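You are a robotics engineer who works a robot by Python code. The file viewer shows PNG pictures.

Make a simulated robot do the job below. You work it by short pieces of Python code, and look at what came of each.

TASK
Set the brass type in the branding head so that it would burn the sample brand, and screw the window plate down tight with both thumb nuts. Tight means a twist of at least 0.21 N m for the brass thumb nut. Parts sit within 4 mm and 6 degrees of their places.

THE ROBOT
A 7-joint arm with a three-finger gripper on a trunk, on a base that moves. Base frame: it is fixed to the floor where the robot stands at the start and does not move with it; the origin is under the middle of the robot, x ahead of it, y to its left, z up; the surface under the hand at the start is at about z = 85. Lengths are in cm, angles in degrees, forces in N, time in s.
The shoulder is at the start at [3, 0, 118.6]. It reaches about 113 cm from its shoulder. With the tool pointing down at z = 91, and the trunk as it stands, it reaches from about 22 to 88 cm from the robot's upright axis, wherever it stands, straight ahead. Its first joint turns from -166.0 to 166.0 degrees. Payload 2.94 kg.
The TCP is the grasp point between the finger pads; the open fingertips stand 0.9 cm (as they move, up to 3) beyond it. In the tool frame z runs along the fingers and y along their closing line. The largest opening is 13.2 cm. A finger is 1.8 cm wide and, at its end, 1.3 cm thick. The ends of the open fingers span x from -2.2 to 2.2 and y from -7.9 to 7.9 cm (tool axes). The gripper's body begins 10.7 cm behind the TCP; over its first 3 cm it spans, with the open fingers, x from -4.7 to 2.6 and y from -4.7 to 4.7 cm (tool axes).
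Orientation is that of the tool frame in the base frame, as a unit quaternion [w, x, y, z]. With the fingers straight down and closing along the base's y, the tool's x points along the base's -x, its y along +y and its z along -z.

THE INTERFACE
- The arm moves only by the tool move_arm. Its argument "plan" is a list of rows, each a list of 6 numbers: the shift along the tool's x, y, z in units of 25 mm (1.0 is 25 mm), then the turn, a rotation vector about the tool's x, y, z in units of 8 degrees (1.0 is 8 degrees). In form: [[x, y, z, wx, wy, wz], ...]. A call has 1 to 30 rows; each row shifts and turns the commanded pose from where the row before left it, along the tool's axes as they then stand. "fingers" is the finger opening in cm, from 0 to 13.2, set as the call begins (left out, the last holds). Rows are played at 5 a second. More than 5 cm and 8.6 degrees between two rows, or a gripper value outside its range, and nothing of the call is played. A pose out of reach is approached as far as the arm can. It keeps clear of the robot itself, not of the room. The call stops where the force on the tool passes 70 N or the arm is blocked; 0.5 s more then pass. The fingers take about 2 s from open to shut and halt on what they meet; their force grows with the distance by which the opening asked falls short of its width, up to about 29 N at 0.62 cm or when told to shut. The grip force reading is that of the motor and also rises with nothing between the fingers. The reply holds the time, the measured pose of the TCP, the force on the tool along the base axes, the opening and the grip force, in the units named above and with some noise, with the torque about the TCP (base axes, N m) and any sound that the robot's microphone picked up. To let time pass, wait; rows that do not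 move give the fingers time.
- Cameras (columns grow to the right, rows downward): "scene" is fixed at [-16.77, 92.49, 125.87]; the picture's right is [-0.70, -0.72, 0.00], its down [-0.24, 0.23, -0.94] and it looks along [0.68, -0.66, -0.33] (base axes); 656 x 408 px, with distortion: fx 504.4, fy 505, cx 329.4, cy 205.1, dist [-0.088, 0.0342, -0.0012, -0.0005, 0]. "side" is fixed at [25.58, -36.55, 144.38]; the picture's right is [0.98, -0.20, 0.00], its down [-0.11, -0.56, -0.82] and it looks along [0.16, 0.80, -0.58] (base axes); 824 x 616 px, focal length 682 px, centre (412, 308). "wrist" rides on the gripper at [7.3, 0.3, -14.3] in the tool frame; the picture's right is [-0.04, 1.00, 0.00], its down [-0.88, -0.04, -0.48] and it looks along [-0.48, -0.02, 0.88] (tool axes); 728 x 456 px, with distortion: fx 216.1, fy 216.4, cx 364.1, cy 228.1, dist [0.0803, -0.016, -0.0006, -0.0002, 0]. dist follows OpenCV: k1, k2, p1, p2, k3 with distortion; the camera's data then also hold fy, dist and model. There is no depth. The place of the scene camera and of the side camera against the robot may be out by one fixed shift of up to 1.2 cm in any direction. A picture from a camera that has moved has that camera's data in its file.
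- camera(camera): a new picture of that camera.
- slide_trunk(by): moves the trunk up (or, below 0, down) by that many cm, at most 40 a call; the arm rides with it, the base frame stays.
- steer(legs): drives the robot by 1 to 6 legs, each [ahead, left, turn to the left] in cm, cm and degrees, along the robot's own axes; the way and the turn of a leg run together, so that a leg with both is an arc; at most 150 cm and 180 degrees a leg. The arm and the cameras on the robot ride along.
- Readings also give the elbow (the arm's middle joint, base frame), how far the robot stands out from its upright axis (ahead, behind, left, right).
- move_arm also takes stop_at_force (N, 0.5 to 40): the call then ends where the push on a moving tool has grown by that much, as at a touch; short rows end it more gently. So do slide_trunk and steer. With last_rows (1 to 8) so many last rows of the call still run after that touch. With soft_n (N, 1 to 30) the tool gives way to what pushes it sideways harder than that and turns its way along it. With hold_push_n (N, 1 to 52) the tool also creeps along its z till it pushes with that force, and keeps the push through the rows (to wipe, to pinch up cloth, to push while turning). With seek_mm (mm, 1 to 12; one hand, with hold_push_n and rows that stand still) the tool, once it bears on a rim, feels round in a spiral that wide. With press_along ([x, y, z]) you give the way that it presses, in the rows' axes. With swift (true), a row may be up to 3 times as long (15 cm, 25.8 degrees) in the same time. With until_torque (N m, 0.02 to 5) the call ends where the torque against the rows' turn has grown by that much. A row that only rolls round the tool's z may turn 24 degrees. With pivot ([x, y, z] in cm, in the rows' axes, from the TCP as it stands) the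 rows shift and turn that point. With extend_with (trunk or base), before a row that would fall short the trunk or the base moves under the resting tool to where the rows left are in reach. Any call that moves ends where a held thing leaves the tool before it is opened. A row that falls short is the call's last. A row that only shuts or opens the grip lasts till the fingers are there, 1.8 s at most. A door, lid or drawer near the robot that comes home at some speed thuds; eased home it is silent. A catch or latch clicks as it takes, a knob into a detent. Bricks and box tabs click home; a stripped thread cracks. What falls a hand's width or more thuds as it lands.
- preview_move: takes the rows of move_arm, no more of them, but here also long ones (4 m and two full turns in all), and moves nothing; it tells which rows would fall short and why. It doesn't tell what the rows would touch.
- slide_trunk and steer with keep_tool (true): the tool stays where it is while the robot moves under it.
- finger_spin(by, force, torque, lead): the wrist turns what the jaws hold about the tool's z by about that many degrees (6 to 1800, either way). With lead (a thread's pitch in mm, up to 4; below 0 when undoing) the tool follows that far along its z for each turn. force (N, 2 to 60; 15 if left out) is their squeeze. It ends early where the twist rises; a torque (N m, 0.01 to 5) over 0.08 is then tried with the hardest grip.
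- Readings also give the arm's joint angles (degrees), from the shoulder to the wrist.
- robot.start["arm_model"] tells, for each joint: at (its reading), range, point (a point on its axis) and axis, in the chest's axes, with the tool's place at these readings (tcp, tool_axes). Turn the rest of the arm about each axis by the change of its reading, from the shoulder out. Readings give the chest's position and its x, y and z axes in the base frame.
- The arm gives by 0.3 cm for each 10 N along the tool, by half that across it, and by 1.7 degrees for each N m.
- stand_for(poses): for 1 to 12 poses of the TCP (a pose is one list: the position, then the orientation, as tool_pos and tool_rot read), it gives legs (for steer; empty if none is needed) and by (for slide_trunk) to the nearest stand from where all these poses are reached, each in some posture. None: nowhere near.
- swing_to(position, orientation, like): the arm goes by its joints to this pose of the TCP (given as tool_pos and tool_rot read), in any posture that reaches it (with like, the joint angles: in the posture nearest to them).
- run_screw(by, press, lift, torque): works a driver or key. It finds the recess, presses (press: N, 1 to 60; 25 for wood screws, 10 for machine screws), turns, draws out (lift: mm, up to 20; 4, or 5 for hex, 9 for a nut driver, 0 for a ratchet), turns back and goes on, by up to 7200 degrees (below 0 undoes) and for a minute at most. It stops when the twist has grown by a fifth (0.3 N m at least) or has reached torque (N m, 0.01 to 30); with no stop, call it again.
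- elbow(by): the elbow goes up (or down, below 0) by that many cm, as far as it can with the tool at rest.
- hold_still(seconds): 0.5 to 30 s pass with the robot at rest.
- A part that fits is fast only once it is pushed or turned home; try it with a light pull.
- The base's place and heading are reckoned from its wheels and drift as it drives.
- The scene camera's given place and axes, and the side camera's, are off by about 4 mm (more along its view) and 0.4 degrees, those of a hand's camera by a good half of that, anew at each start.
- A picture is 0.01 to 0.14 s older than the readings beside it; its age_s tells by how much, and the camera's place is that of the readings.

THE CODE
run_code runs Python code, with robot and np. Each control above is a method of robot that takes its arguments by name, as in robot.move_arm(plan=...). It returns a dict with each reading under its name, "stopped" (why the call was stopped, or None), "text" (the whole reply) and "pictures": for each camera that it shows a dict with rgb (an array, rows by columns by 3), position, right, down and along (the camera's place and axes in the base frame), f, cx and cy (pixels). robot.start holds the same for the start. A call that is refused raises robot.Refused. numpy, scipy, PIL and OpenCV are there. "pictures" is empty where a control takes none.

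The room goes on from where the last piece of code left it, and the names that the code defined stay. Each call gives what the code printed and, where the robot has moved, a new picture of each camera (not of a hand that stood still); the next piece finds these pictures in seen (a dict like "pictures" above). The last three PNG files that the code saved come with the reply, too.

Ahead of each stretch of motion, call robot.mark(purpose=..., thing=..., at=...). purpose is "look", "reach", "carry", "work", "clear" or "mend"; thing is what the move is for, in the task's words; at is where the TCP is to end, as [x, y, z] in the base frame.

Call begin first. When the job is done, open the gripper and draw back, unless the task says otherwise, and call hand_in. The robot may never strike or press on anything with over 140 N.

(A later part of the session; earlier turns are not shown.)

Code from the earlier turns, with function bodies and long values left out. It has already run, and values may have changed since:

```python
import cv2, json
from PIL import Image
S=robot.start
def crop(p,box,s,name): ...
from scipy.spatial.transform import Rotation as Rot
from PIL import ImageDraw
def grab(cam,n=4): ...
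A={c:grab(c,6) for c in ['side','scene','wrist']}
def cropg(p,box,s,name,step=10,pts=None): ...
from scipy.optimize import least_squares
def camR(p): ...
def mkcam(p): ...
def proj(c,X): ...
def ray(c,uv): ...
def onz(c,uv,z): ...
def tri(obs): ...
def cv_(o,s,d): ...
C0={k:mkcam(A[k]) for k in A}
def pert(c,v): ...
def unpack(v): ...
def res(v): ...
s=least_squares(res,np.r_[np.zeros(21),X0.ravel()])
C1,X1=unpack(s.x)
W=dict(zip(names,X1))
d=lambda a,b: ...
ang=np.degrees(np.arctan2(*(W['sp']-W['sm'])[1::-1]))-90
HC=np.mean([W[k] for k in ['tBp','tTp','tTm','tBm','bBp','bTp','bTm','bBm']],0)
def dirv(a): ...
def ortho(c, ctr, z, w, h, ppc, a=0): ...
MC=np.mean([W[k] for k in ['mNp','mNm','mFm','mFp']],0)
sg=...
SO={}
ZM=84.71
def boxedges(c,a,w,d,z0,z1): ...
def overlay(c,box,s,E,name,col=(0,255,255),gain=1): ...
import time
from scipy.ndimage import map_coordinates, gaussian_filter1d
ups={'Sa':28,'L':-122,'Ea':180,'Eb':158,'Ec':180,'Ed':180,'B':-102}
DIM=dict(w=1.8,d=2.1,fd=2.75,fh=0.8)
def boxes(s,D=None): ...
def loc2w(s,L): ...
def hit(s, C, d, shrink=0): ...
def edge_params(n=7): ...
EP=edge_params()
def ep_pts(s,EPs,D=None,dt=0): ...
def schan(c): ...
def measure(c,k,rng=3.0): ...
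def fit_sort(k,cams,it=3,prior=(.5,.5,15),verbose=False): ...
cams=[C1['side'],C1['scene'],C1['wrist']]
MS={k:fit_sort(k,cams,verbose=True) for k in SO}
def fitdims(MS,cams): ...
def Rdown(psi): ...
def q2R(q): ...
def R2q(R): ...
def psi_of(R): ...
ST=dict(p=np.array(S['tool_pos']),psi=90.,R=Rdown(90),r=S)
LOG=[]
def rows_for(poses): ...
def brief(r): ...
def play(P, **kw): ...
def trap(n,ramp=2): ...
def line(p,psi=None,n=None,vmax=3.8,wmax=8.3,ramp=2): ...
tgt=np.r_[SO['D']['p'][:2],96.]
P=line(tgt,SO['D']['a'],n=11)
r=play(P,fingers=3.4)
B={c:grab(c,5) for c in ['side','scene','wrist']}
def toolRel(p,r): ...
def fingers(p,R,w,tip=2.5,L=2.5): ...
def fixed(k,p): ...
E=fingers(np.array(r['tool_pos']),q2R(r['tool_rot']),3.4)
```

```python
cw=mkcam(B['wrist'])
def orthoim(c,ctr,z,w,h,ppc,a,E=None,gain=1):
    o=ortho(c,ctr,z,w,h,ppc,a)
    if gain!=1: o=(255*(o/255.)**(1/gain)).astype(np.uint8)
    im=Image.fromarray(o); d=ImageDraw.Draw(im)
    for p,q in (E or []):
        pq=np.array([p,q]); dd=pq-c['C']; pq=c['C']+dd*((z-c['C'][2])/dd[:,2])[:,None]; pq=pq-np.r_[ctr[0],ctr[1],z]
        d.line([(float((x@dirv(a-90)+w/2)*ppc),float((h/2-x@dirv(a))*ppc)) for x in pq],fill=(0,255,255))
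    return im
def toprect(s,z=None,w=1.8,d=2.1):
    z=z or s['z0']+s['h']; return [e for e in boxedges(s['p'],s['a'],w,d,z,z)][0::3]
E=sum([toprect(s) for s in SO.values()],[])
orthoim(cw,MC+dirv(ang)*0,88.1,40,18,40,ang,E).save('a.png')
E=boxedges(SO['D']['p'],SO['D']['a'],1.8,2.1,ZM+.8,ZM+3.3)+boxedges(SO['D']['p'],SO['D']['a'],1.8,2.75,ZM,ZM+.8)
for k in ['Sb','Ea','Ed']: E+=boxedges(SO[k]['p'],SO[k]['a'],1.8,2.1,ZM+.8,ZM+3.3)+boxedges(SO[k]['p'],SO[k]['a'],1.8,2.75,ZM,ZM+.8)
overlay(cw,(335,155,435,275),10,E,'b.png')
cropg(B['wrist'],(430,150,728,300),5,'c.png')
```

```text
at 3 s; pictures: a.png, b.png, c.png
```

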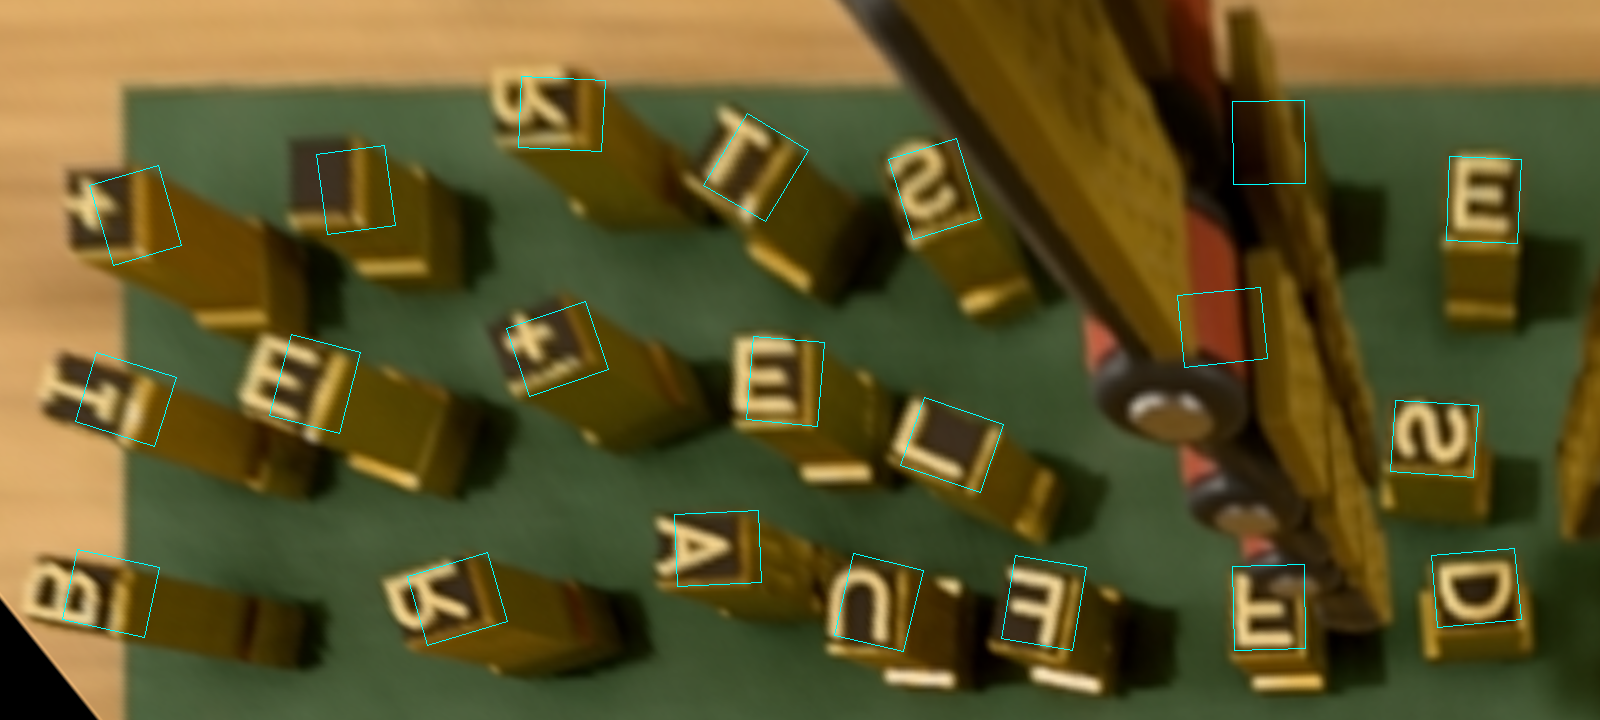

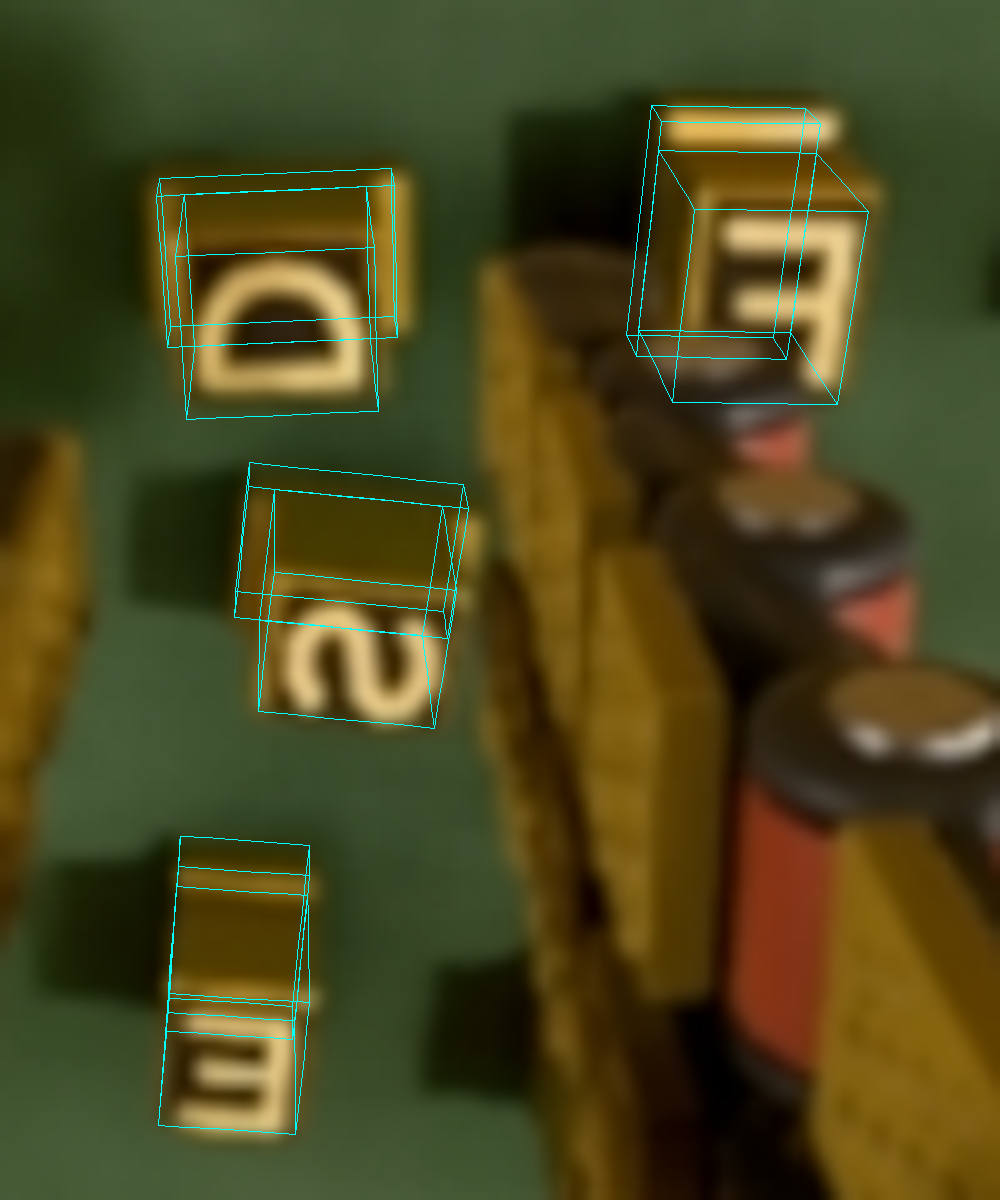

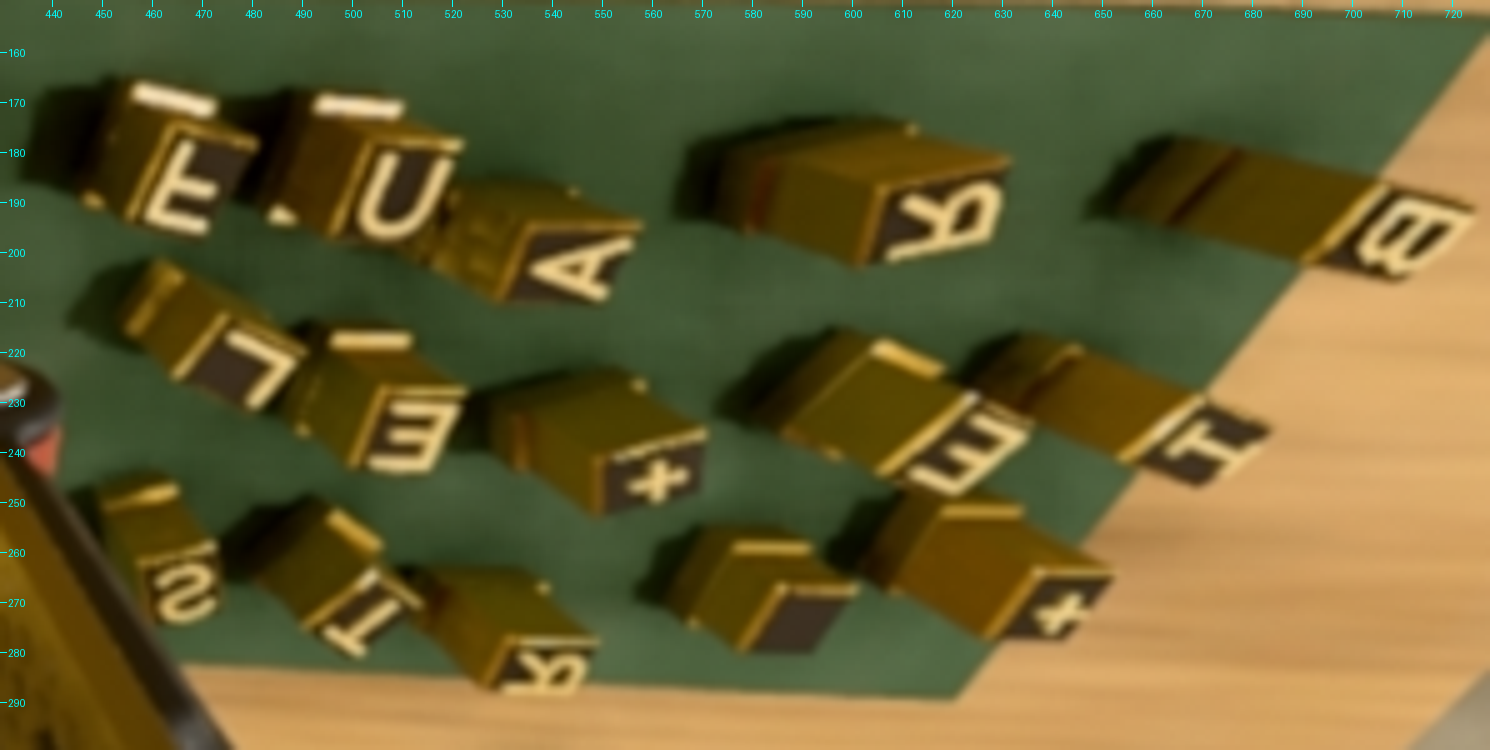

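```python
from scipy.ndimage import spline_filter
# scene model
pc=np.mean([W[k] for k in ['pNp','pFp','pFm','pNm']],0); pa=np.degrees(np.arctan2(*(W['hF']-W['hN'])[1::-1]))+90
M=dict(mx=MC[0],my=MC[1],mz=ZM,ma=ang,mw=42.4,mh=19.1,hx=HC[0],hy=HC[1],hz=86.79,ha=ang,hw=30.3,hh=14.5,sl=16.6,sw=2.9,sp=5.65,px=pc[0],py=pc[1],pz=86.5,pa=pa,pw=29.5,ph=10.6,wl=16.6,ww=2.35,wp=5.65)
MK=list(M)
def rects(M):
    def rc(x,y,z,a,w,h,ob=0): 
        c=np.array([x,y,z])+ob*dirv(a); return [c+sx*w/2*dirv(a-90)+sy*h/2*dirv(a) for sx,sy in[(-1,-1),(1,-1),(1,1),(-1,1)]]
    return np.array([rc(M['mx'],M['my'],M['mz'],M['ma'],M['mw'],M['mh']),rc(M['hx'],M['hy'],M['hz'],M['ha'],M['hw'],M['hh']),
      rc(M['hx'],M['hy'],M['hz'],M['ha'],M['sl'],M['sw'],M['sp']/2),rc(M['hx'],M['hy'],M['hz'],M['ha'],M['sl'],M['sw'],-M['sp']/2),
      rc(M['px'],M['py'],M['pz'],M['pa'],M['pw'],M['ph']),rc(M['px'],M['py'],M['pz'],M['pa'],M['wl'],M['ww'],M['wp']/2),rc(M['px'],M['py'],M['pz'],M['pa'],M['wl'],M['ww'],-M['wp']/2)])
def rect_edges(M,which=range(7)):
    Rr=rects(M); return [(Rr[i,j],Rr[i,(j+1)%4]) for i in which for j in range(4)]
def epts(Rr,I):
    i=I[:,0].astype(int);j=I[:,1].astype(int);t=I[:,2:3]; return Rr[i,j]*(1-t)+Rr[i,(j+1)%4]*t
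def infront(c,X): 
    Y=(X-c['C'])@c['R'].T; return (Y[:,2]>1)&(np.hypot(Y[:,0],Y[:,1])/np.maximum(Y[:,2],1e-3)<(1.85 if c['K'][0,0]<300 else 1))
def rayboxes(c,d,bxs):
    out=np.full(len(d),np.inf)
    for p,Rm,lo,hi in bxs:
        o=Rm.T@(c['C']-p); dd=d@Rm
        with np.errstate(divide='ignore',invalid='ignore'): t0=(np.array(lo)-o)/dd; t1=(np.array(hi)-o)/dd
        tn=np.minimum(t0,t1).max(1); tf=np.maximum(t0,t1).min(1); out=np.minimum(out,np.where((tn<tf)&(tf>0),tn,np.inf))
    return out
def handboxes(p,Rm,w):
    m=.25;o=max(w/2,2.2)
    return [(p,Rm,(-2.2-m,w/2-m,-1),(2.2+m,w/2+1.3+m,3.2)),(p,Rm,(-.9-m,-w/2-1.3-m,-1),(.9+m,-w/2+m,3.2)),
            (p,Rm,(-2.6,w/2-m,-6),(2.6,w/2+2.1,1.3)),(p,Rm,(-1.3,-w/2-2.1,-6),(1.3,-w/2+m,1.3)),
            (p,Rm,(-2.6,min(w/2,2)-m,-11),(2.6,o+2.1,-4)),(p,Rm,(-1.3,-o-2.1,-11),(1.3,-min(w/2,2)+m,-4)),(p,Rm,(-5,-4.9,-19),(3.0,4.9,-10.3)),(p,Rm,(-4,-4,-40),(4,4,-19))]
def sortboxes(so,m=.0):
    out=[]
    for s in so.values():
        Rm=np.array([dirv(s['a']-90),dirv(s['a']),[0,0,1]]).T
        out.append((np.r_[s['p'][:2],s['z0']],Rm,(-.9-m,-1.4-m,0),(.9+m,1.4+m,s['h']+.2+m)))
    return out
def lum(c):
    if 'L' not in c: c['L']=spline_filter(c['rgb'].astype(float)@[.3,.59,.11])
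    return c['L']
def edge_meas(c,M,which,occ,rng=2.5):
    Rr=rects(M); I=[]
    for i in which:
        for j in range(4):
            Ln=np.linalg.norm(Rr[i,j]-Rr[i,(j+1)%4]); 
            for t in np.linspace(.5/Ln,1-.5/Ln,max(4,int(Ln/.7))): I.append((i,j,t))
    I=np.array(I); X=epts(Rr,I); ok=infront(c,X); I=I[ok];X=X[ok]
    if not len(I): return np.zeros((0,7))
    uv=proj(c,X); t=proj(c,epts(Rr,I+[0,0,.001]))-uv; t/=np.linalg.norm(t,axis=1)[:,None]; n=np.c_[t[:,1],-t[:,0]]
    # n points to the side of the object's own top face
    ctr=Rr.mean(1)[I[:,0].astype(int)]; inw=proj(c,X+.01*(ctr-X))-uv; sgn=np.sign((inw*n).sum(1))*np.where(np.isin(I[:,0],[0,1,4]),1,-1); n*=sgn[:,None]
    H,Wd=c['rgb'].shape[:2]; ok=(uv[:,0]>7)&(uv[:,0]<Wd-8)&(uv[:,1]>7)&(uv[:,1]<H-8)
    for off in(-3,0,3): ok&=rayboxes(c,ray(c,uv+off*n),occ)>np.linalg.norm(X-c['C'],axis=1)
    L=lum(c); ds=np.arange(-rng-1.5,rng+1.51,.25); out=[]
    for i in np.where(ok)[0]:
        q=uv[i]+ds[:,None]*n[i]; pr=np.mean([map_coordinates(L,(q+e*t[i])[:,::-1].T,order=3,prefilter=False) for e in(-1,0,1)],0)
        g=np.gradient(gaussian_filter1d(pr,1.2))*4*(-1 if I[i,0]==0 else 1)
        if I[i,0]==1: g=np.abs(g)
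        j=6+np.argmax(g[6:-6])
        if j in(6,len(g)-7) or g[j]<4: continue
        dj=.5*(g[j-1]-g[j+1])/(g[j-1]-2*g[j]+g[j+1]); out.append((*I[i],*(uv[i]+(ds[j]+.25*dj)*n[i]),*n[i]))
    return np.array(out).reshape(-1,7)
import copy
def wristcam(p,he,dv=None):
    c=mkcam(p) if 'K' not in p else dict(p)
    c['C']=c['C']+he[:3]@c['R']; c['R']=Rot.from_rotvec(np.radians(he[3:6])).as_matrix().T@c['R']
    return c if dv is None else pert(c,dv)
VIEWS=[]
def addview(p,r,which=range(7)):
    c=mkcam(p); lum(c)
    VIEWS.append(dict(c=c,occ=handboxes(np.array(r['tool_pos']),q2R(r['tool_rot']),r['gripper_width'])+sortboxes({k:v for k,v in SO.items() if not v.get('gone')},.2),which=list(which),dv=np.zeros(6),r=r))
addview(A['wrist'],S); addview(B['wrist'],r)
FV={k:dict(c=dict(C0[k]),occ=sortboxes(SO,.2)) for k in('side','scene')}
for k in FV: lum(FV[k]['c'])
CAL=dict(he=np.zeros(6),fx=s.x[[*range(12),18,19,20]].copy())
def fixcams(fx): 
    sh=np.r_[fx[12:15],0,0,0]; return {'side':pert(FV['side']['c'],fx[:6]+sh),'scene':pert(FV['scene']['c'],fx[6:12]+sh)}
def BA(it=3,rng=(4,2.5,2),extra=None,views=None,sv=(.03,.05)):
    global M
    views=views or VIEWS; m0=np.array([M[k] for k in MK])
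    for n_ in range(it):
        fc=fixcams(CAL['fx']); cs=[fc['side'],fc['scene']]+[wristcam(v['c'],CAL['he'],v['dv']) for v in views]
        ms=[edge_meas(c,M,v.get('which',range(7)),v['occ'],rng[min(n_,len(rng)-1)]) for c,v in zip(cs,[FV['side'],FV['scene']]+views)]
        def un(x):
            Mm=dict(zip(MK,x[21:21+len(MK)])); dv=x[21+len(MK):].reshape(-1,6); fc=fixcams(x[6:21])
            return Mm,dv,[fc['side'],fc['scene']]+[wristcam(v['c'],x[:6],d) for v,d in zip(views,dv)]
        def f(x,parts=False):
            Mm,dv,cs=un(x); Rr=rects(Mm)
            rr=[((proj(c,epts(Rr,m[:,:3]))-m[:,3:5])*m[:,5:7]).sum(1) for c,m in zip(cs,ms)]
            if parts: return rr
            e=np.concatenate(rr)/.25; e=np.sign(e)*np.sqrt(np.log1p(e*e))*.4
            pr=[x[:6]/([.2]*3+[.2]*3),x[6:21]/([.4]*3+[.3]*3+[.4]*3+[.3]*3+[.6]*3),(x[21:21+len(MK)]-m0)/1.,(dv/([sv[0]]*3+[sv[1]]*3)).ravel()]
            if extra: pr.append(extra(x[:6],Mm,cs))
            return np.concatenate([e]+pr)
        x=np.r_[CAL['he'],CAL['fx'],[M[k] for k in MK],np.ravel([v['dv'] for v in views])]
        o=least_squares(f,x,max_nfev=25); M,dv,cs=un(o.x); CAL['he']=o.x[:6];CAL['fx']=o.x[6:21]
        for v,d in zip(views,dv): v['dv']=d
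    print('he',CAL['he'],'fx',CAL['fx']); print({k:round(float(v),2) for k,v in M.items()}); print([(len(q),round(float(np.median(abs(q))),2)) for q in f(o.x,True)]); print(dv)
    return cs,ms
t0=time.time(); cs,ms=BA(4,(5,3,2,2)); print(time.time()-t0)
overlay(cs[3],(130,0,728,300),2.5,rect_edges(M),'a.png')
overlay(cs[0],(240,210,720,570),3,rect_edges(M),'b.png')
```

```text
he [0.005 0.07  0.036 0.018 0.205 0.195] fx [ 0.109  0.126 -0.25   0.309 -0.007 -0.005 -0.052 -0.315  0.082 -0.59  -0.229 -0.181  0.128 -0.425 -0.38 ]
{'mx': 57.37, 'my': 41.91, 'mz': 85.01, 'ma': 18.04, 'mw': 42.43, 'mh': 19.25, 'hx': 31.29, 'hy': 50.95, 'hz': 87.11, 'ha': 17.99, 'hw': 30.26, 'hh': 14.49, 'sl': 16.62, 'sw': 2.95, 'sp': 5.63, 'px': 52.18, 'py': 10.53, 'pz': 86.88, 'pa': 108.08, 'pw': 29.34, 'ph': 10.52, 'wl': 16.67, 'ww': 2.35, 'wp': 5.63}
[(557, 0.14), (545, 0.1), (427, 0.15), (234, 0.13)]
[[-0.    -0.005  0.009  0.01  -0.009 -0.005]
 [ 0.     0.005 -0.009  0.003  0.011  0.   ]]
13.215102434158325
at 3 s; pictures: a.png, b.png
```

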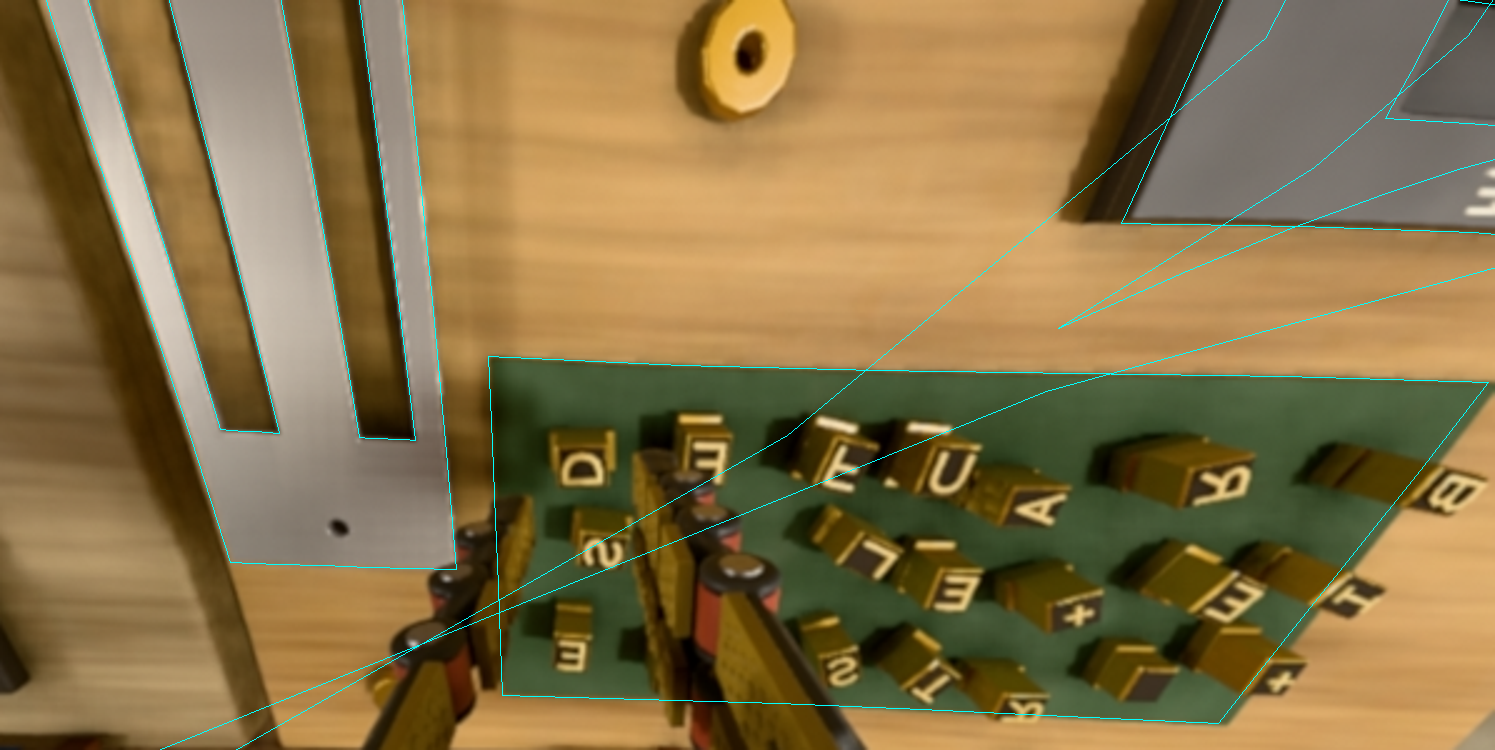

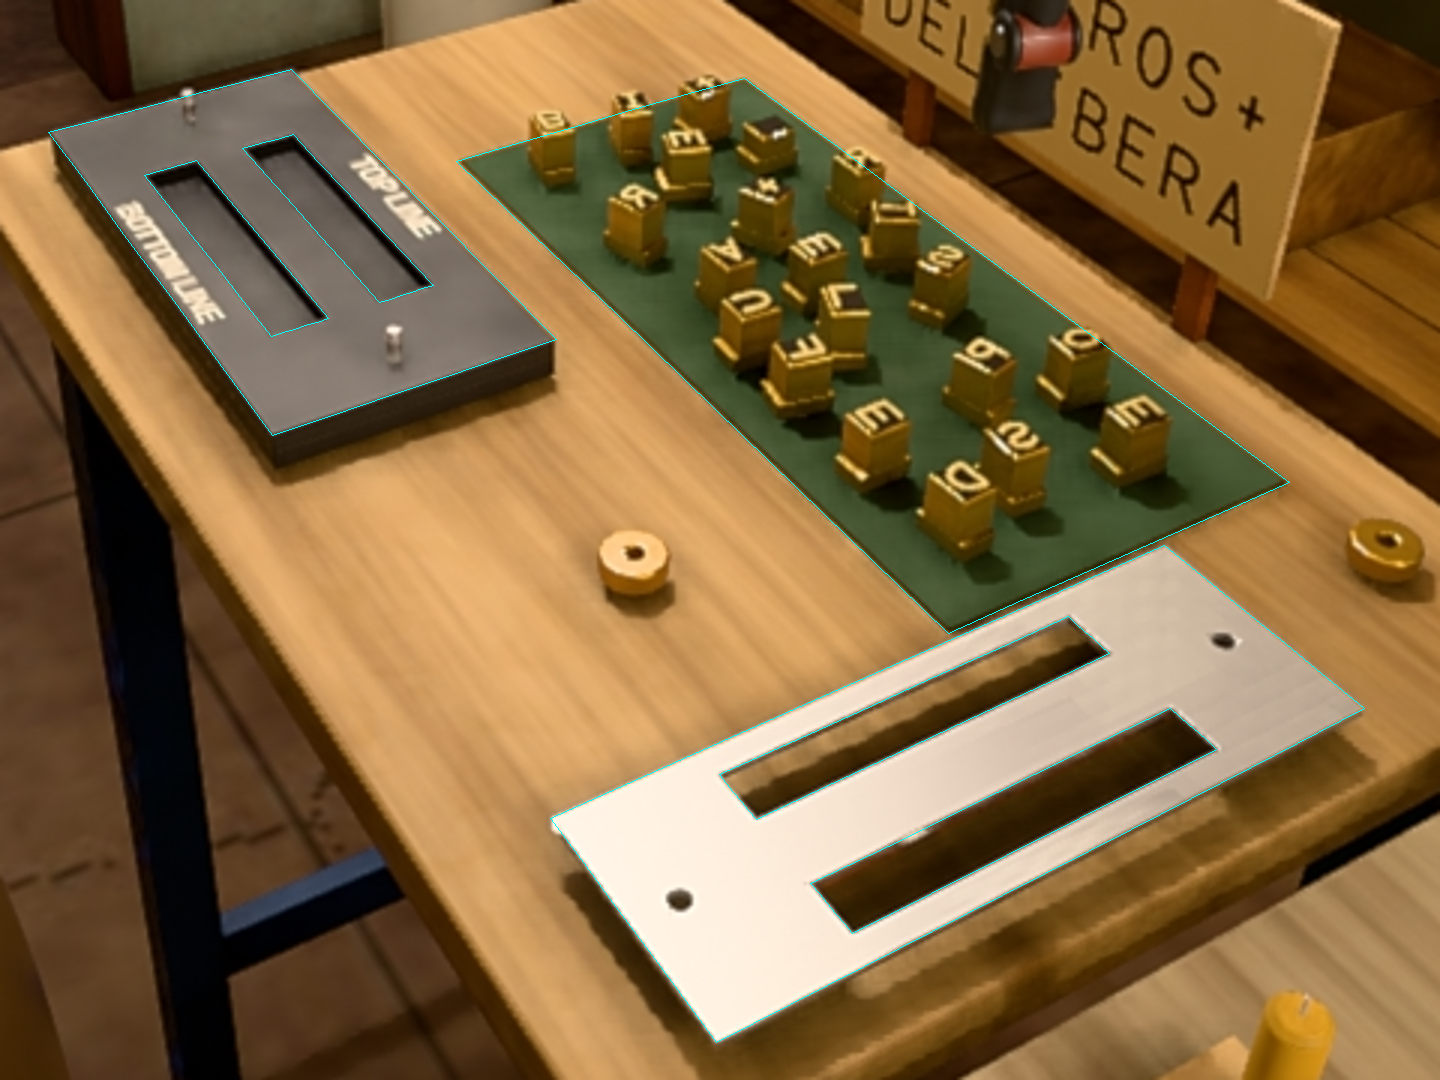

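```python
def wristcam(p,he,dv=None):
    c=mkcam(p) if 'K' not in p else dict(p)
    c['C']=c['C']+he[:3]@c['R']; c['R']=Rot.from_rotvec(np.radians(he[3:6])).as_matrix().T@c['R']
    if len(he)>6:
        K=c['K'].copy(); K[0,0]*=1+he[6]/100; K[1,1]*=1+he[6]/100; c['K']=K; c['D']=c['D']+np.r_[he[7]/100,0,0,0,0]
    return c if dv is None else pert(c,dv)
CAL['he']=np.r_[CAL['he'][:6],0,0]
def BA(it=3,rng=(4,2.5,2),extra=None,views=None,sv=(.03,.05),sc=(1.5,.6,.3),si=(.02,.02)):
    global M
    views=views or VIEWS; m0=np.array([M[k] for k in MK])
    for n_ in range(it):
        fc=fixcams(CAL['fx']); cs=[fc['side'],fc['scene']]+[wristcam(v['c'],CAL['he'],v['dv']) for v in views]
        ms=[edge_meas(c,M,v.get('which',range(7)),v['occ'],rng[min(n_,len(rng)-1)] if i>1 else 2) for i,(c,v) in enumerate(zip(cs,[FV['side'],FV['scene']]+views))]
        def un(x):
            Mm=dict(zip(MK,x[23:23+len(MK)])); dv=x[23+len(MK):].reshape(-1,6); fc=fixcams(x[8:23])
            return Mm,dv,[fc['side'],fc['scene']]+[wristcam(v['c'],x[:8],d) for v,d in zip(views,dv)]
        def f(x,parts=False):
            Mm,dv,cs=un(x); Rr=rects(Mm); k=sc[min(n_,len(sc)-1)]
            rr=[((proj(c,epts(Rr,m[:,:3]))-m[:,3:5])*m[:,5:7]).sum(1) for c,m in zip(cs,ms)]
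            if parts: return rr
            e=np.concatenate(rr)/k; e=np.sign(e)*np.sqrt(np.log1p(e*e))*.4*k/.25
            pr=[x[:8]/([.2]*3+[.2]*3+list(si)),x[8:23]/([.4]*3+[.3]*3+[.4]*3+[.3]*3+[.6]*3),(x[23:23+len(MK)]-m0)/1.,(dv/([sv[0]]*3+[sv[1]]*3)).ravel()]
            if extra: pr.append(extra(x[:8],Mm,cs))
            return np.concatenate([e]+pr)
        x=np.r_[CAL['he'],CAL['fx'],[M[k] for k in MK],np.ravel([v['dv'] for v in views])]
        o=least_squares(f,x,max_nfev=25); M,dv,cs=un(o.x); CAL['he']=o.x[:8];CAL['fx']=o.x[8:23]
        for v,d in zip(views,dv): v['dv']=d
    print('cost',o.cost,'he',CAL['he'],'fx',CAL['fx']); print({k:round(float(v),2) for k,v in M.items()}); print([(len(q),round(float(np.median(abs(q))),2),round(float(np.mean(abs(q)>.7)),2)) for q in f(o.x,True)]); print(dv)
    return cs,ms
cs,ms=BA(4,(6,4,3,2))
overlay(cs[3],(130,0,728,300),2.5,rect_edges(M,[0,4,5,6])+[rect_edges(M)[5]],'a.png')
cs,ms=BA(4,(6,4,3,2),si=(1,1))
overlay(cs[3],(130,0,728,300),2.5,rect_edges(M,[0,4,5,6])+[rect_edges(M)[5]],'b.png')
```

```text
cost 101.83362343911459 he [ 0.112 -0.    -0.014  0.057  0.074  0.142 -0.001 -0.002] fx [ 0.06   0.516 -0.309  0.312  0.082  0.026  0.076 -0.717  0.135 -0.608 -0.188 -0.183  0.306 -0.452 -0.391]
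{'mx': 57.15, 'my': 41.77, 'mz': 85.28, 'ma': 18.03, 'mw': 42.18, 'mh': 19.08, 'hx': 31.24, 'hy': 50.78, 'hz': 87.38, 'ha': 17.98, 'hw': 30.06, 'hh': 14.38, 'sl': 16.55, 'sw': 2.93, 'sp': 5.59, 'px': 52.02, 'py': 10.6, 'pz': 87.14, 'pa': 108.06, 'pw': 29.12, 'ph': 10.46, 'wl': 16.55, 'ww': 2.34, 'wp': 5.59}
[(554, 0.13, 0.03), (544, 0.11, 0.04), (424, 0.16, 0.06), (258, 0.15, 0.13)]
[[ 0.003  0.001  0.03   0.071 -0.023  0.007]
 [-0.004  0.    -0.03  -0.068 -0.    -0.013]]
cost 100.49844680046102 he [ 0.147  0.011 -0.017  0.063  0.015  0.129 -0.448 -0.116] fx [ 0.069  0.404 -0.255  0.302  0.084  0.028  0.019 -0.603  0.143 -0.617 -0.171 -0.179  0.198 -0.45  -0.253]
{'mx': 57.11, 'my': 41.81, 'mz': 85.34, 'ma': 18.05, 'mw': 42.26, 'mh': 19.12, 'hx': 31.15, 'hy': 50.82, 'hz': 87.45, 'ha': 17.98, 'hw': 30.12, 'hh': 14.4, 'sl': 16.58, 'sw': 2.94, 'sp': 5.59, 'px': 51.97, 'py': 10.57, 'pz': 87.21, 'pa': 108.06, 'pw': 29.17, 'ph': 10.48, 'wl': 16.58, 'ww': 2.34, 'wp': 5.6}
[(555, 0.13, 0.03), (546, 0.1, 0.04), (425, 0.17, 0.06), (259, 0.13, 0.15)]
[[ 0.006  0.001  0.023  0.058 -0.031  0.006]
 [-0.006  0.    -0.022 -0.063  0.011 -0.012]]
at 3 s; pictures: a.png, b.png
```

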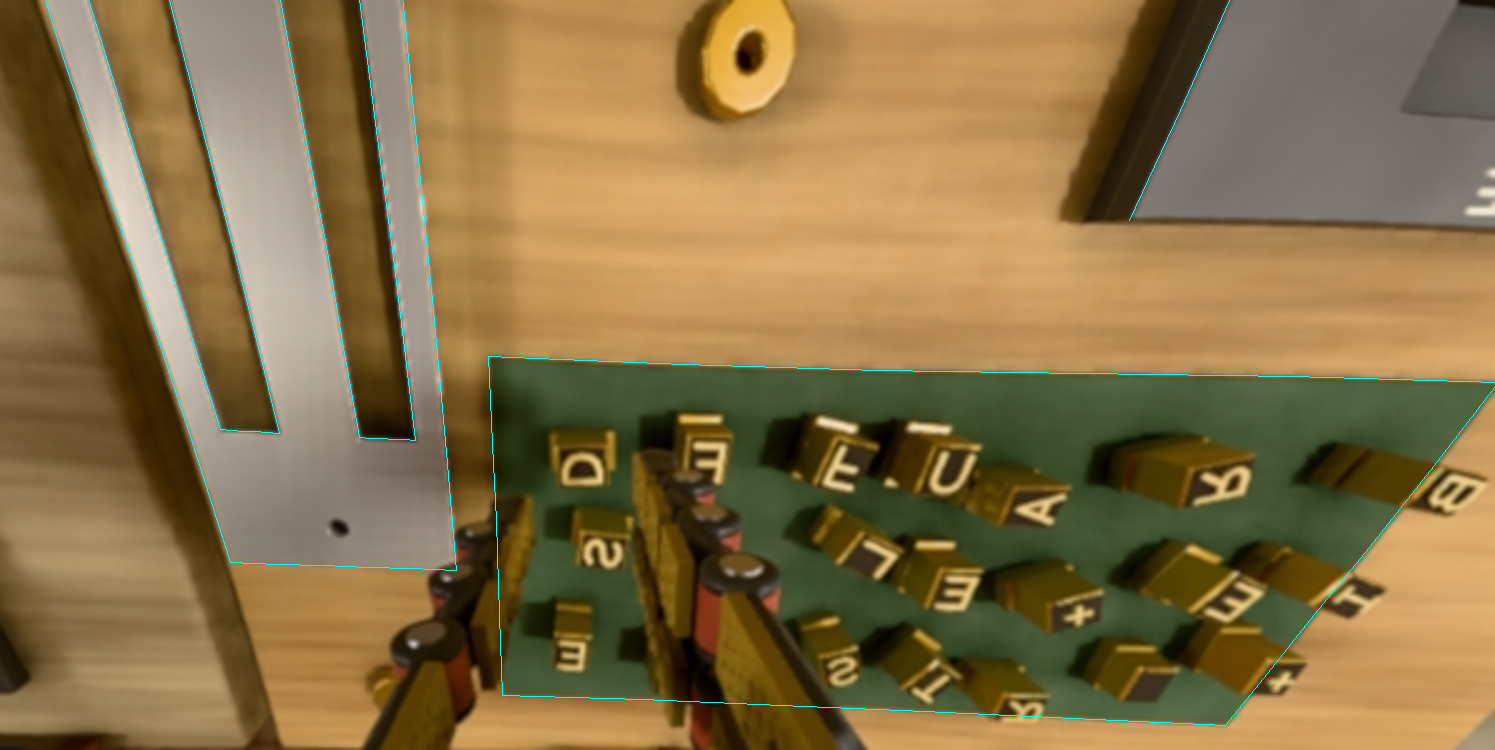

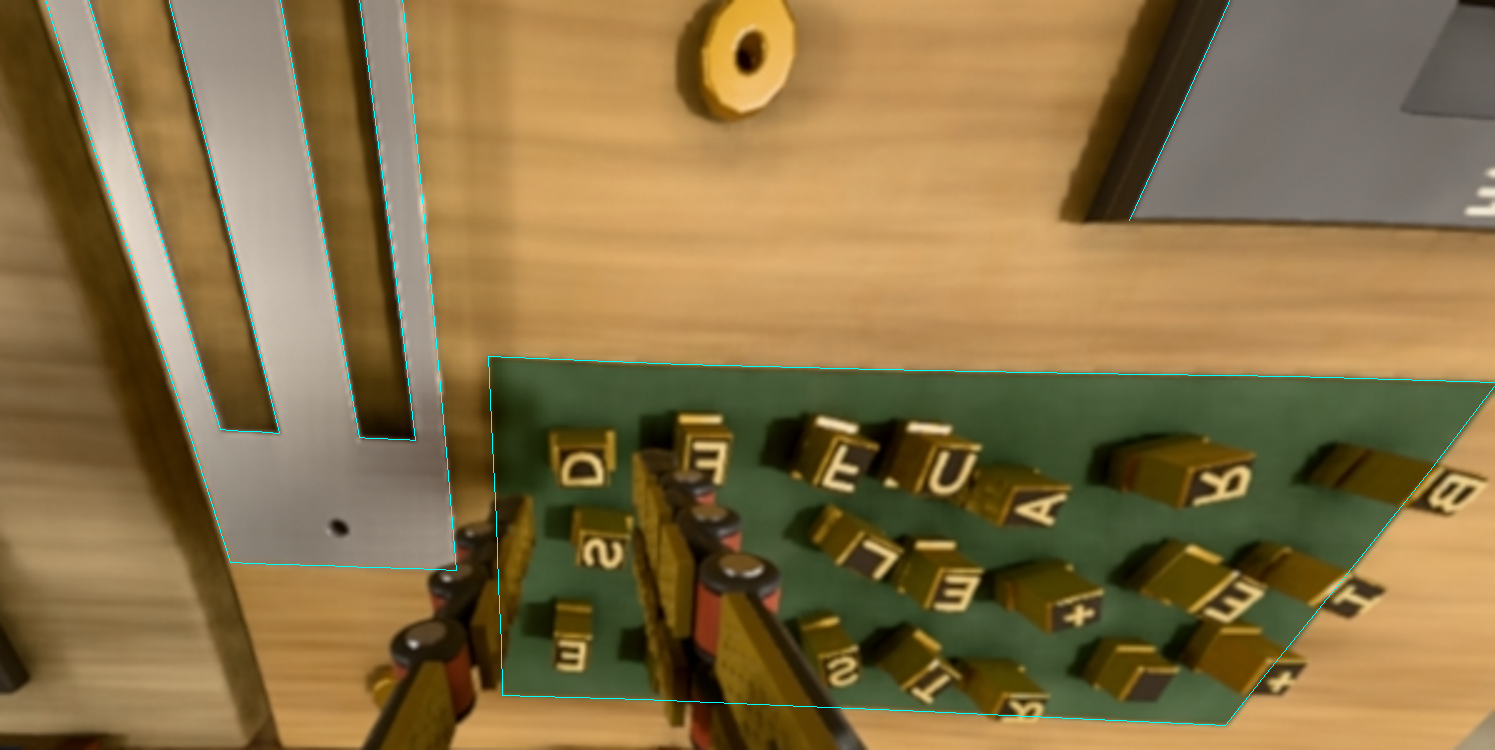

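```python
CAL['he'][6:]=0; cs,ms=BA(2,(3,2),sc=(.6,.3))
def arc(cx,cy,rx,ry,a0,a1,n=10): t=np.radians(np.linspace(a0,a1,n)); return list(zip(cx+rx*np.cos(t),cy+ry*np.sin(t)))
GL={'E':[[(1,1),(-1,1),(-1,-1),(1,-1)],[(-1,0),(.55,0)]],'F':[[(1,1),(-1,1),(-1,-1)],[(-1,0),(.55,0)]],
'D':[[(-1,-1),(-1,1)]+arc(-.3,0,1.3,1,90,-90)+[(-1,-1)]],'L':[[(-1,1),(-1,-1),(1,-1)]],'T':[[(-1,1),(1,1)],[(0,1),(0,-1)]],
'I':[[(0,1),(0,-1)],[(-.55,1),(.55,1)],[(-.55,-1),(.55,-1)]],'+':[[(-.8,0),(.8,0)],[(0,-.55),(0,.55)]],'O':[arc(0,0,1,1,0,360,24)],
'A':[[(-1,-1),(0,1),(1,-1)],[(-.6,-.3),(.6,-.3)]],'U':[[(-1,1)]+arc(0,-.3,1,.7,180,360)+[(1,1)]],
'P':[[(-1,-1),(-1,1)]+arc(.1,.48,.9,.52,90,-90)+[(-1,-.04)]],'R':[[(-1,-1),(-1,1)]+arc(.1,.5,.9,.5,90,-90)+[(-1,0)],[(0,0),(1,-1)]],
'B':[[(-1,-1),(-1,1)]+arc(.1,.52,.75,.48,90,-90)+[(-1,.04)],arc(.15,-.48,.85,.52,90,-90)+[(-1,-1)]],
'S':[arc(0,.5,.95,.5,25,270,14)+arc(0,-.5,.95,.5,90,-155,14)]}
GP=dict(gw=.52,gh=.74,st=.28)
TPL={}
def tpl(g):
    key=(g,)+tuple(round(v,3) for v in GP.values())
    if key not in TPL:
        im=np.zeros((600,600),np.uint8)
        for pl in GL[g]:
            q=np.array(pl)*[-GP['gw'],GP['gh']]*200+299.5; cv2.polylines(im,[np.round(q*16).astype(np.int32)],False,255,int(round(GP['st']*200)),cv2.LINE_AA,4)
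        TPL[key]=cv2.GaussianBlur(im.astype(np.float32)/255,(0,0),4)
    return TPL[key]
def patch(c,s,z,occ=None,ss=3):
    cs_=loc2w(s,np.array([[sx*1.3,sy*1.5,z] for sx in(-1,1) for sy in(-1,1)]))
    if not infront(c,cs_).all(): return None
    uv=proj(c,cs_); x0,y0=np.floor(uv.min(0)-3).astype(int); x1,y1=np.ceil(uv.max(0)+4).astype(int); H,Wd=c['rgb'].shape[:2]
    if x0<0 or y0<0 or x1>Wd or y1>H: return None
    gx,gy=np.meshgrid(x0+(np.arange((x1-x0)*ss)-(ss-1)/2)/ss,y0+(np.arange((y1-y0)*ss)-(ss-1)/2)/ss); d=ray(c,np.c_[gx.ravel(),gy.ravel()])
    X=c['C']+d*((z-c['C'][2])/d[:,2])[:,None]; l=X-np.r_[s['p'][:2],z]; m=(abs(l@dirv(s['a']-90))<.74)&(abs(l@dirv(s['a']))<.94)
    m=m.reshape(gx.shape)[ss//2::ss,ss//2::ss]; n0=m.sum()
    if occ:
        dc=d.reshape(gx.shape+(3,))[ss//2::ss,ss//2::ss].reshape(-1,3); m&=(rayboxes(c,dc,occ)>np.linalg.norm(np.r_[s['p'][:2],z]-c['C'])-1.5).reshape(m.shape)
    if m.sum()<.6*n0 or m.sum()<20: return None
    I=(c['rgb'][y0:y1,x0:x1].astype(float)@[.3,.59,.11])[m]
    return dict(d=d,C=c['C'],sh=gx.shape,m=m,I=(I-I.mean())/I.std(),ss=ss,sig=.95 if c['K'][0,0]<300 else .6)
def gres(pt,g,x,y,a,z):
    d=pt['d']; l=pt['C']+d*((z-pt['C'][2])/d[:,2])[:,None]-[x,y,z]
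    T=map_coordinates(tpl(g),[l@dirv(a)*200+299.5,l@dirv(a-90)*200+299.5],order=1).reshape(pt['sh']); ss=pt['ss']
    T=cv2.GaussianBlur(T,(0,0),pt['sig']*ss)[ss//2::ss,ss//2::ss][pt['m']]; T=(T-T.mean())/(T.std()+1e-6)
    return T-pt['I']
def gfit(s,g,cams,occs,z,freez=False,search=0,it=2):
    for n_ in range(it):
        pts=[p for p in (patch(c,s,z,o) for c,o in zip(cams,occs)) if p]
        if not pts: return None
        f=lambda v:np.concatenate([gres(p,g,v[0],v[1],v[2],v[3] if freez else z) for p in pts])
        v=np.r_[s['p'][:2],s['a'],z]
        if search and n_==0:
            gs=np.arange(-search,search+.01,.15); v=min((v+[i,j,0,0] for i in gs for j in gs),key=lambda v:(f(v)**2).sum())
        o=least_squares(lambda w:f(v+w*[.1,.1,3,.1]),np.zeros(4),jac='3-point',diff_step=None,x_scale=1,loss='soft_l1',max_nfev=20) if False else None
        sc=np.array([.1,.1,3,.1]); nv=4 if freez else 3
        for _ in range(12):
            r0=f(v); J=np.array([(f(v+.2*sc*e)-f(v-.2*sc*e))/.4 for e in np.eye(4)[:nv]]).T; st=-np.linalg.solve(J.T@J+1e-3*np.eye(nv),J.T@r0); st=np.clip(st,-1.5,1.5); v[:nv]+=st*sc[:nv]
            if abs(st).max()<.01: break
        s['p']=np.r_[v[:2],v[3]]; s['a']=v[2]; z=v[3]
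    return [round(1-float((gres(p,g,*v)**2).mean())/2,2) for p in pts]
ZM=M['mz']; ang=M['ha']; ZT=ZM+3.42
oldside=C1['side']
for k,v in SO.items():
    h=v['p'][2]+.1-84.71; v['p']=onz(cs[0],proj(oldside,v['p']+[0,0,.1]),ZM+h)[0]; v['z0']=ZM
occs=[None,VIEWS[0]['occ'][:8],VIEWS[1]['occ'][:8]]
for k,v in SO.items():
    if k=='sp': continue
    p0=v['p'].copy(); q=gfit(v,k[0],[cs[0],cs[2],cs[3]],occs,ZT,freez=True,search=.3); print(k,v['p'],round(v['a']-ang,1),v['p']-p0,q)
E=sum([toprect(s,s['p'][2]) for s in SO.values()],[])
orthoim(cs[3],[M['mx'],M['my']],ZT,40,18,40,ang,E).save('a.png')
```

```text
cost 100.12307758890455 he [ 0.109 -0.001 -0.05   0.048  0.08   0.14  -0.001 -0.002] fx [ 0.051  0.528 -0.301  0.308  0.078  0.026  0.082 -0.732  0.14  -0.609 -0.184 -0.181  0.299 -0.459 -0.362]
{'mx': 57.14, 'my': 41.77, 'mz': 85.32, 'ma': 18.04, 'mw': 42.17, 'mh': 19.09, 'hx': 31.23, 'hy': 50.77, 'hz': 87.42, 'ha': 17.98, 'hw': 30.05, 'hh': 14.38, 'sl': 16.54, 'sw': 2.93, 'sp': 5.58, 'px': 52.01, 'py': 10.6, 'pz': 87.18, 'pa': 108.06, 'pw': 29.12, 'ph': 10.45, 'wl': 16.55, 'ww': 2.33, 'wp': 5.59}
[(555, 0.13, 0.03), (547, 0.1, 0.04), (421, 0.15, 0.06), (257, 0.14, 0.15)]
[[ 0.003  0.001  0.028  0.066 -0.022  0.006]
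 [-0.004  0.    -0.027 -0.063  0.    -0.011]]
+a [55.369 58.486 88.995] 3.4 [-0.148 -0.225  0.277] [0.65, 0.96, 0.73]
Ra [61.173 49.36  88.871] 87.1 [ 0.012 -0.035  0.154] [0.9, 0.93]
T [61.28  44.271 88.921] -32.1 [-0.1   -0.101  0.204] [0.92, 0.98]
Sa [61.617 38.712 89.604] 23.2 [-0.627 -1.269  0.886] [0.92]
O [65.31  31.419 89.453] -6.3 [-0.573 -1.009  0.735] [0.9]
Ea [65.947 26.691 88.897] 177.8 [-0.213 -0.221  0.179] [0.95, 0.96]
I [50.955 57.432 88.947] 72.3 [-0.139 -0.096  0.23 ] [0.87, 0.95, 0.89]
Eb [52.813 52.991 88.899] 160.8 [-0.093 -0.169  0.181] [0.9, 0.95, 0.97]
+b [55.586 47.557 88.898] 112.8 [-0.002 -0.128  0.181] [0.94, 0.98, 0.98]
Ec [56.453 41.805 88.931] 180.0 [-0.11  -0.232  0.213] [0.93, 0.96]
L [56.26  37.368 88.909] -114.6 [-0.077 -0.237  0.191] [0.97, 0.99]
P [60.472 30.904 89.722] 103.8 [-0.701 -1.209  1.004] [0.91]
Sb [60.116 26.093 88.89 ] 84.7 [-0.043 -0.151  0.172] [0.95, 0.89, 0.97]
B [46.24  56.344 88.909] -100.2 [-0.162 -0.041  0.192] [0.8, 0.89]
Rb [48.86  47.934 88.915] 105.0 [-0.064 -0.198  0.197] [0.92, 0.96, 0.98]
A [52.012 42.215 88.902] -88.7 [-0.094 -0.137  0.184] [0.95, 0.96, 0.98]
U [51.905 37.971 88.877] 176.9 [-0.141 -0.162  0.159] [0.96, 0.97, 0.98]
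F [53.091 33.985 88.901] -10.8 [-0.214 -0.23   0.184] [0.96, 0.99]
Ed [54.751 28.519 88.996] 182.1 [-0.17  -0.335  0.278] [0.95, 0.9]
D [56.795 23.887 88.892] 93.2 [-0.17  -0.222  0.175] [0.97, 0.92, 0.97]
at 3 s; pictures: a.png
```

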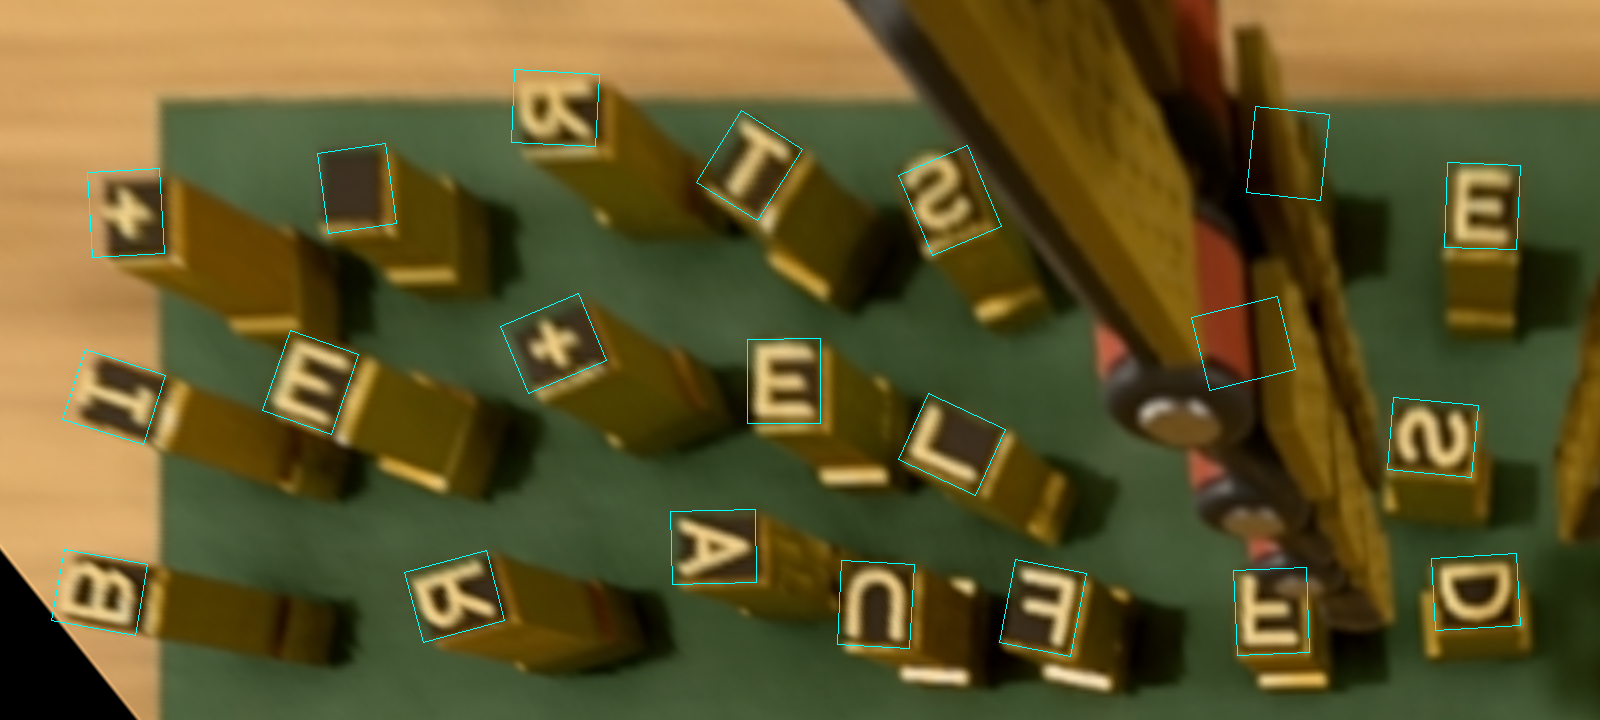

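```python
ZT=88.9
for k,v in SO.items():
    if k=='sp': continue
    v['p']=onz(cs[0],proj(cs[0],v['p']),ZT)[0]; v['h']=3.4
    q=gfit(v,k[0],[cs[0],cs[2],cs[3]],occs,ZT)
SO['sp']['a']=ang+1.5
q=np.array([M['mx'],M['my'],ZT])+(360-800)/40*dirv(ang-90)-(190-360)/40*dirv(ang)
q2=proj(oldside,MC*[1,1,0]+[0,0,88.16]+(400-792)/36*dirv(ang-90)-(215-360)/36*dirv(ang))[0]
q3=proj(C1['scene'],MC*[1,1,0]+[0,0,88.16]+(298-792)/36*dirv(ang-90)-(230-360)/36*dirv(ang))[0]
SO['sp']['p']=tri([(cs[3],proj(cs[3],q)[0]),(cs[0],q2),(cs[1],q3)]); SO['sp']['h']=SO['sp']['p'][2]-ZM; print(SO['sp'])
def rectpts(c,a,x0,x1,y0,y1,n=12):
    cs_=np.array([(x0,y0),(x1,y0),(x1,y1),(x0,y1)]); P=np.concatenate([np.linspace(cs_[i],cs_[(i+1)%4],n) for i in range(4)])
    return np.array(c[:2])+P[:,:1]*dirv(a+90)[:2]+P[:,1:]*dirv(a)[:2]
def sdbox(P,s,w=1.8,d=2.2):
    l=P-s['p'][:2]; q=np.c_[abs(l@dirv(s['a']-90)[:2])-w/2,abs(l@dirv(s['a'])[:2])-d/2]; return (np.linalg.norm(np.maximum(q,0),axis=1)+np.minimum(q.max(1),0)).min()
def clear(k,psi,w=3.0):
    c=SO[k]['p']; P=np.r_[rectpts(c,psi,-2.2,2.2,w/2,w/2+1.3,25),rectpts(c,psi,-.9,.9,-w/2-1.3,-w/2)]
    return {j:round(sdbox(P,o),2) for j,o in SO.items() if j!=k and not o.get('gone') and sdbox(P,o)<.8}
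def signclear(k,psi):
    c=SO[k]['p']; P=np.r_[rectpts(c,psi,-5,3.2,-4.8,4.8),rectpts(c,psi,0,10,-2.5,2.8)]
    return round(float(((sg[1][:2]-[.25,.1]-P)@dirv(ang)[:2]).min()),1)
for k,v in SO.items():
    if k in 'UFP': continue
    print(k,v['p'][:2],round(v['a']-ang),' | top:',clear(k,v['a']),signclear(k,v['a']),' | bottom:',clear(k,v['a']+180),signclear(k,v['a']+180))
```

```text
{'p': array([58.161, 54.934, 87.86 ]), 'a': np.float64(19.481889693304907), 'h': np.float64(2.5422821562407734), 'z0': np.float64(85.3174667751003)}
+a [55.398 58.631] 3  | top: {'I': np.float64(0.6)} 4.4  | bottom: {'I': np.float64(0.5)} 4.5
sp [58.161 54.934] 2  | top: {} 3.0  | bottom: {} 3.1
Ra [61.166 49.329] 87  | top: {} 1.6  | bottom: {'T': np.float64(0.78)} -3.3
T [61.294 44.297] -32  | top: {'Sa': np.float64(0.66)} 0.6  | bottom: {'Ec': np.float64(0.71)} 1.5
Sa [62.081 39.686] 23  | top: {'T': np.float64(0.38)} 2.5  | bottom: {} 2.7
O [65.71  32.109] -8  | top: {'P': np.float64(0.57)} 2.6  | bottom: {'P': np.float64(0.57)} 2.4
Ea [65.944 26.689] 178  | top: {} 4.3  | bottom: {} 4.3
I [50.963 57.516] 72  | top: {'Eb': np.float64(0.8)} 7.8  | bottom: {'Eb': np.float64(0.8)} 3.7
Eb [52.814 52.993] 161  | top: {} 7.4  | bottom: {} 7.7
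+b [55.585 47.555] 113  | top: {} 6.2  | bottom: {} 2.4
Ec [56.464 41.838] 180  | top: {'L': np.float64(0.6), 'A': np.float64(0.39)} 8.8  | bottom: {'A': np.float64(0.39)} 8.8
L [56.263 37.376] -115  | top: {'Ec': np.float64(0.38), 'F': np.float64(-0.16)} 5.0  | bottom: {'Ec': np.float64(0.38)} 8.6
Sb [60.111 26.088] 85  | top: {} 9.6  | bottom: {'D': np.float64(0.47)} 4.8
B [46.239 56.361] -100  | top: {} 8.6  | bottom: {} 13.1
Rb [48.86  47.952] 105  | top: {} 12.9  | bottom: {} 8.6
A [52.012 42.217] -89  | top: {'Ec': np.float64(0.76), 'U': np.float64(0.23)} 7.7  | bottom: {'U': np.float64(0.33)} 12.6
Ed [54.806 28.626] 182  | top: {} 14.3  | bottom: {} 14.3
D [56.792 23.883] 93  | top: {} 13.6  | bottom: {} 8.7
at 3 s; pictures: none, as the robot has not moved
```

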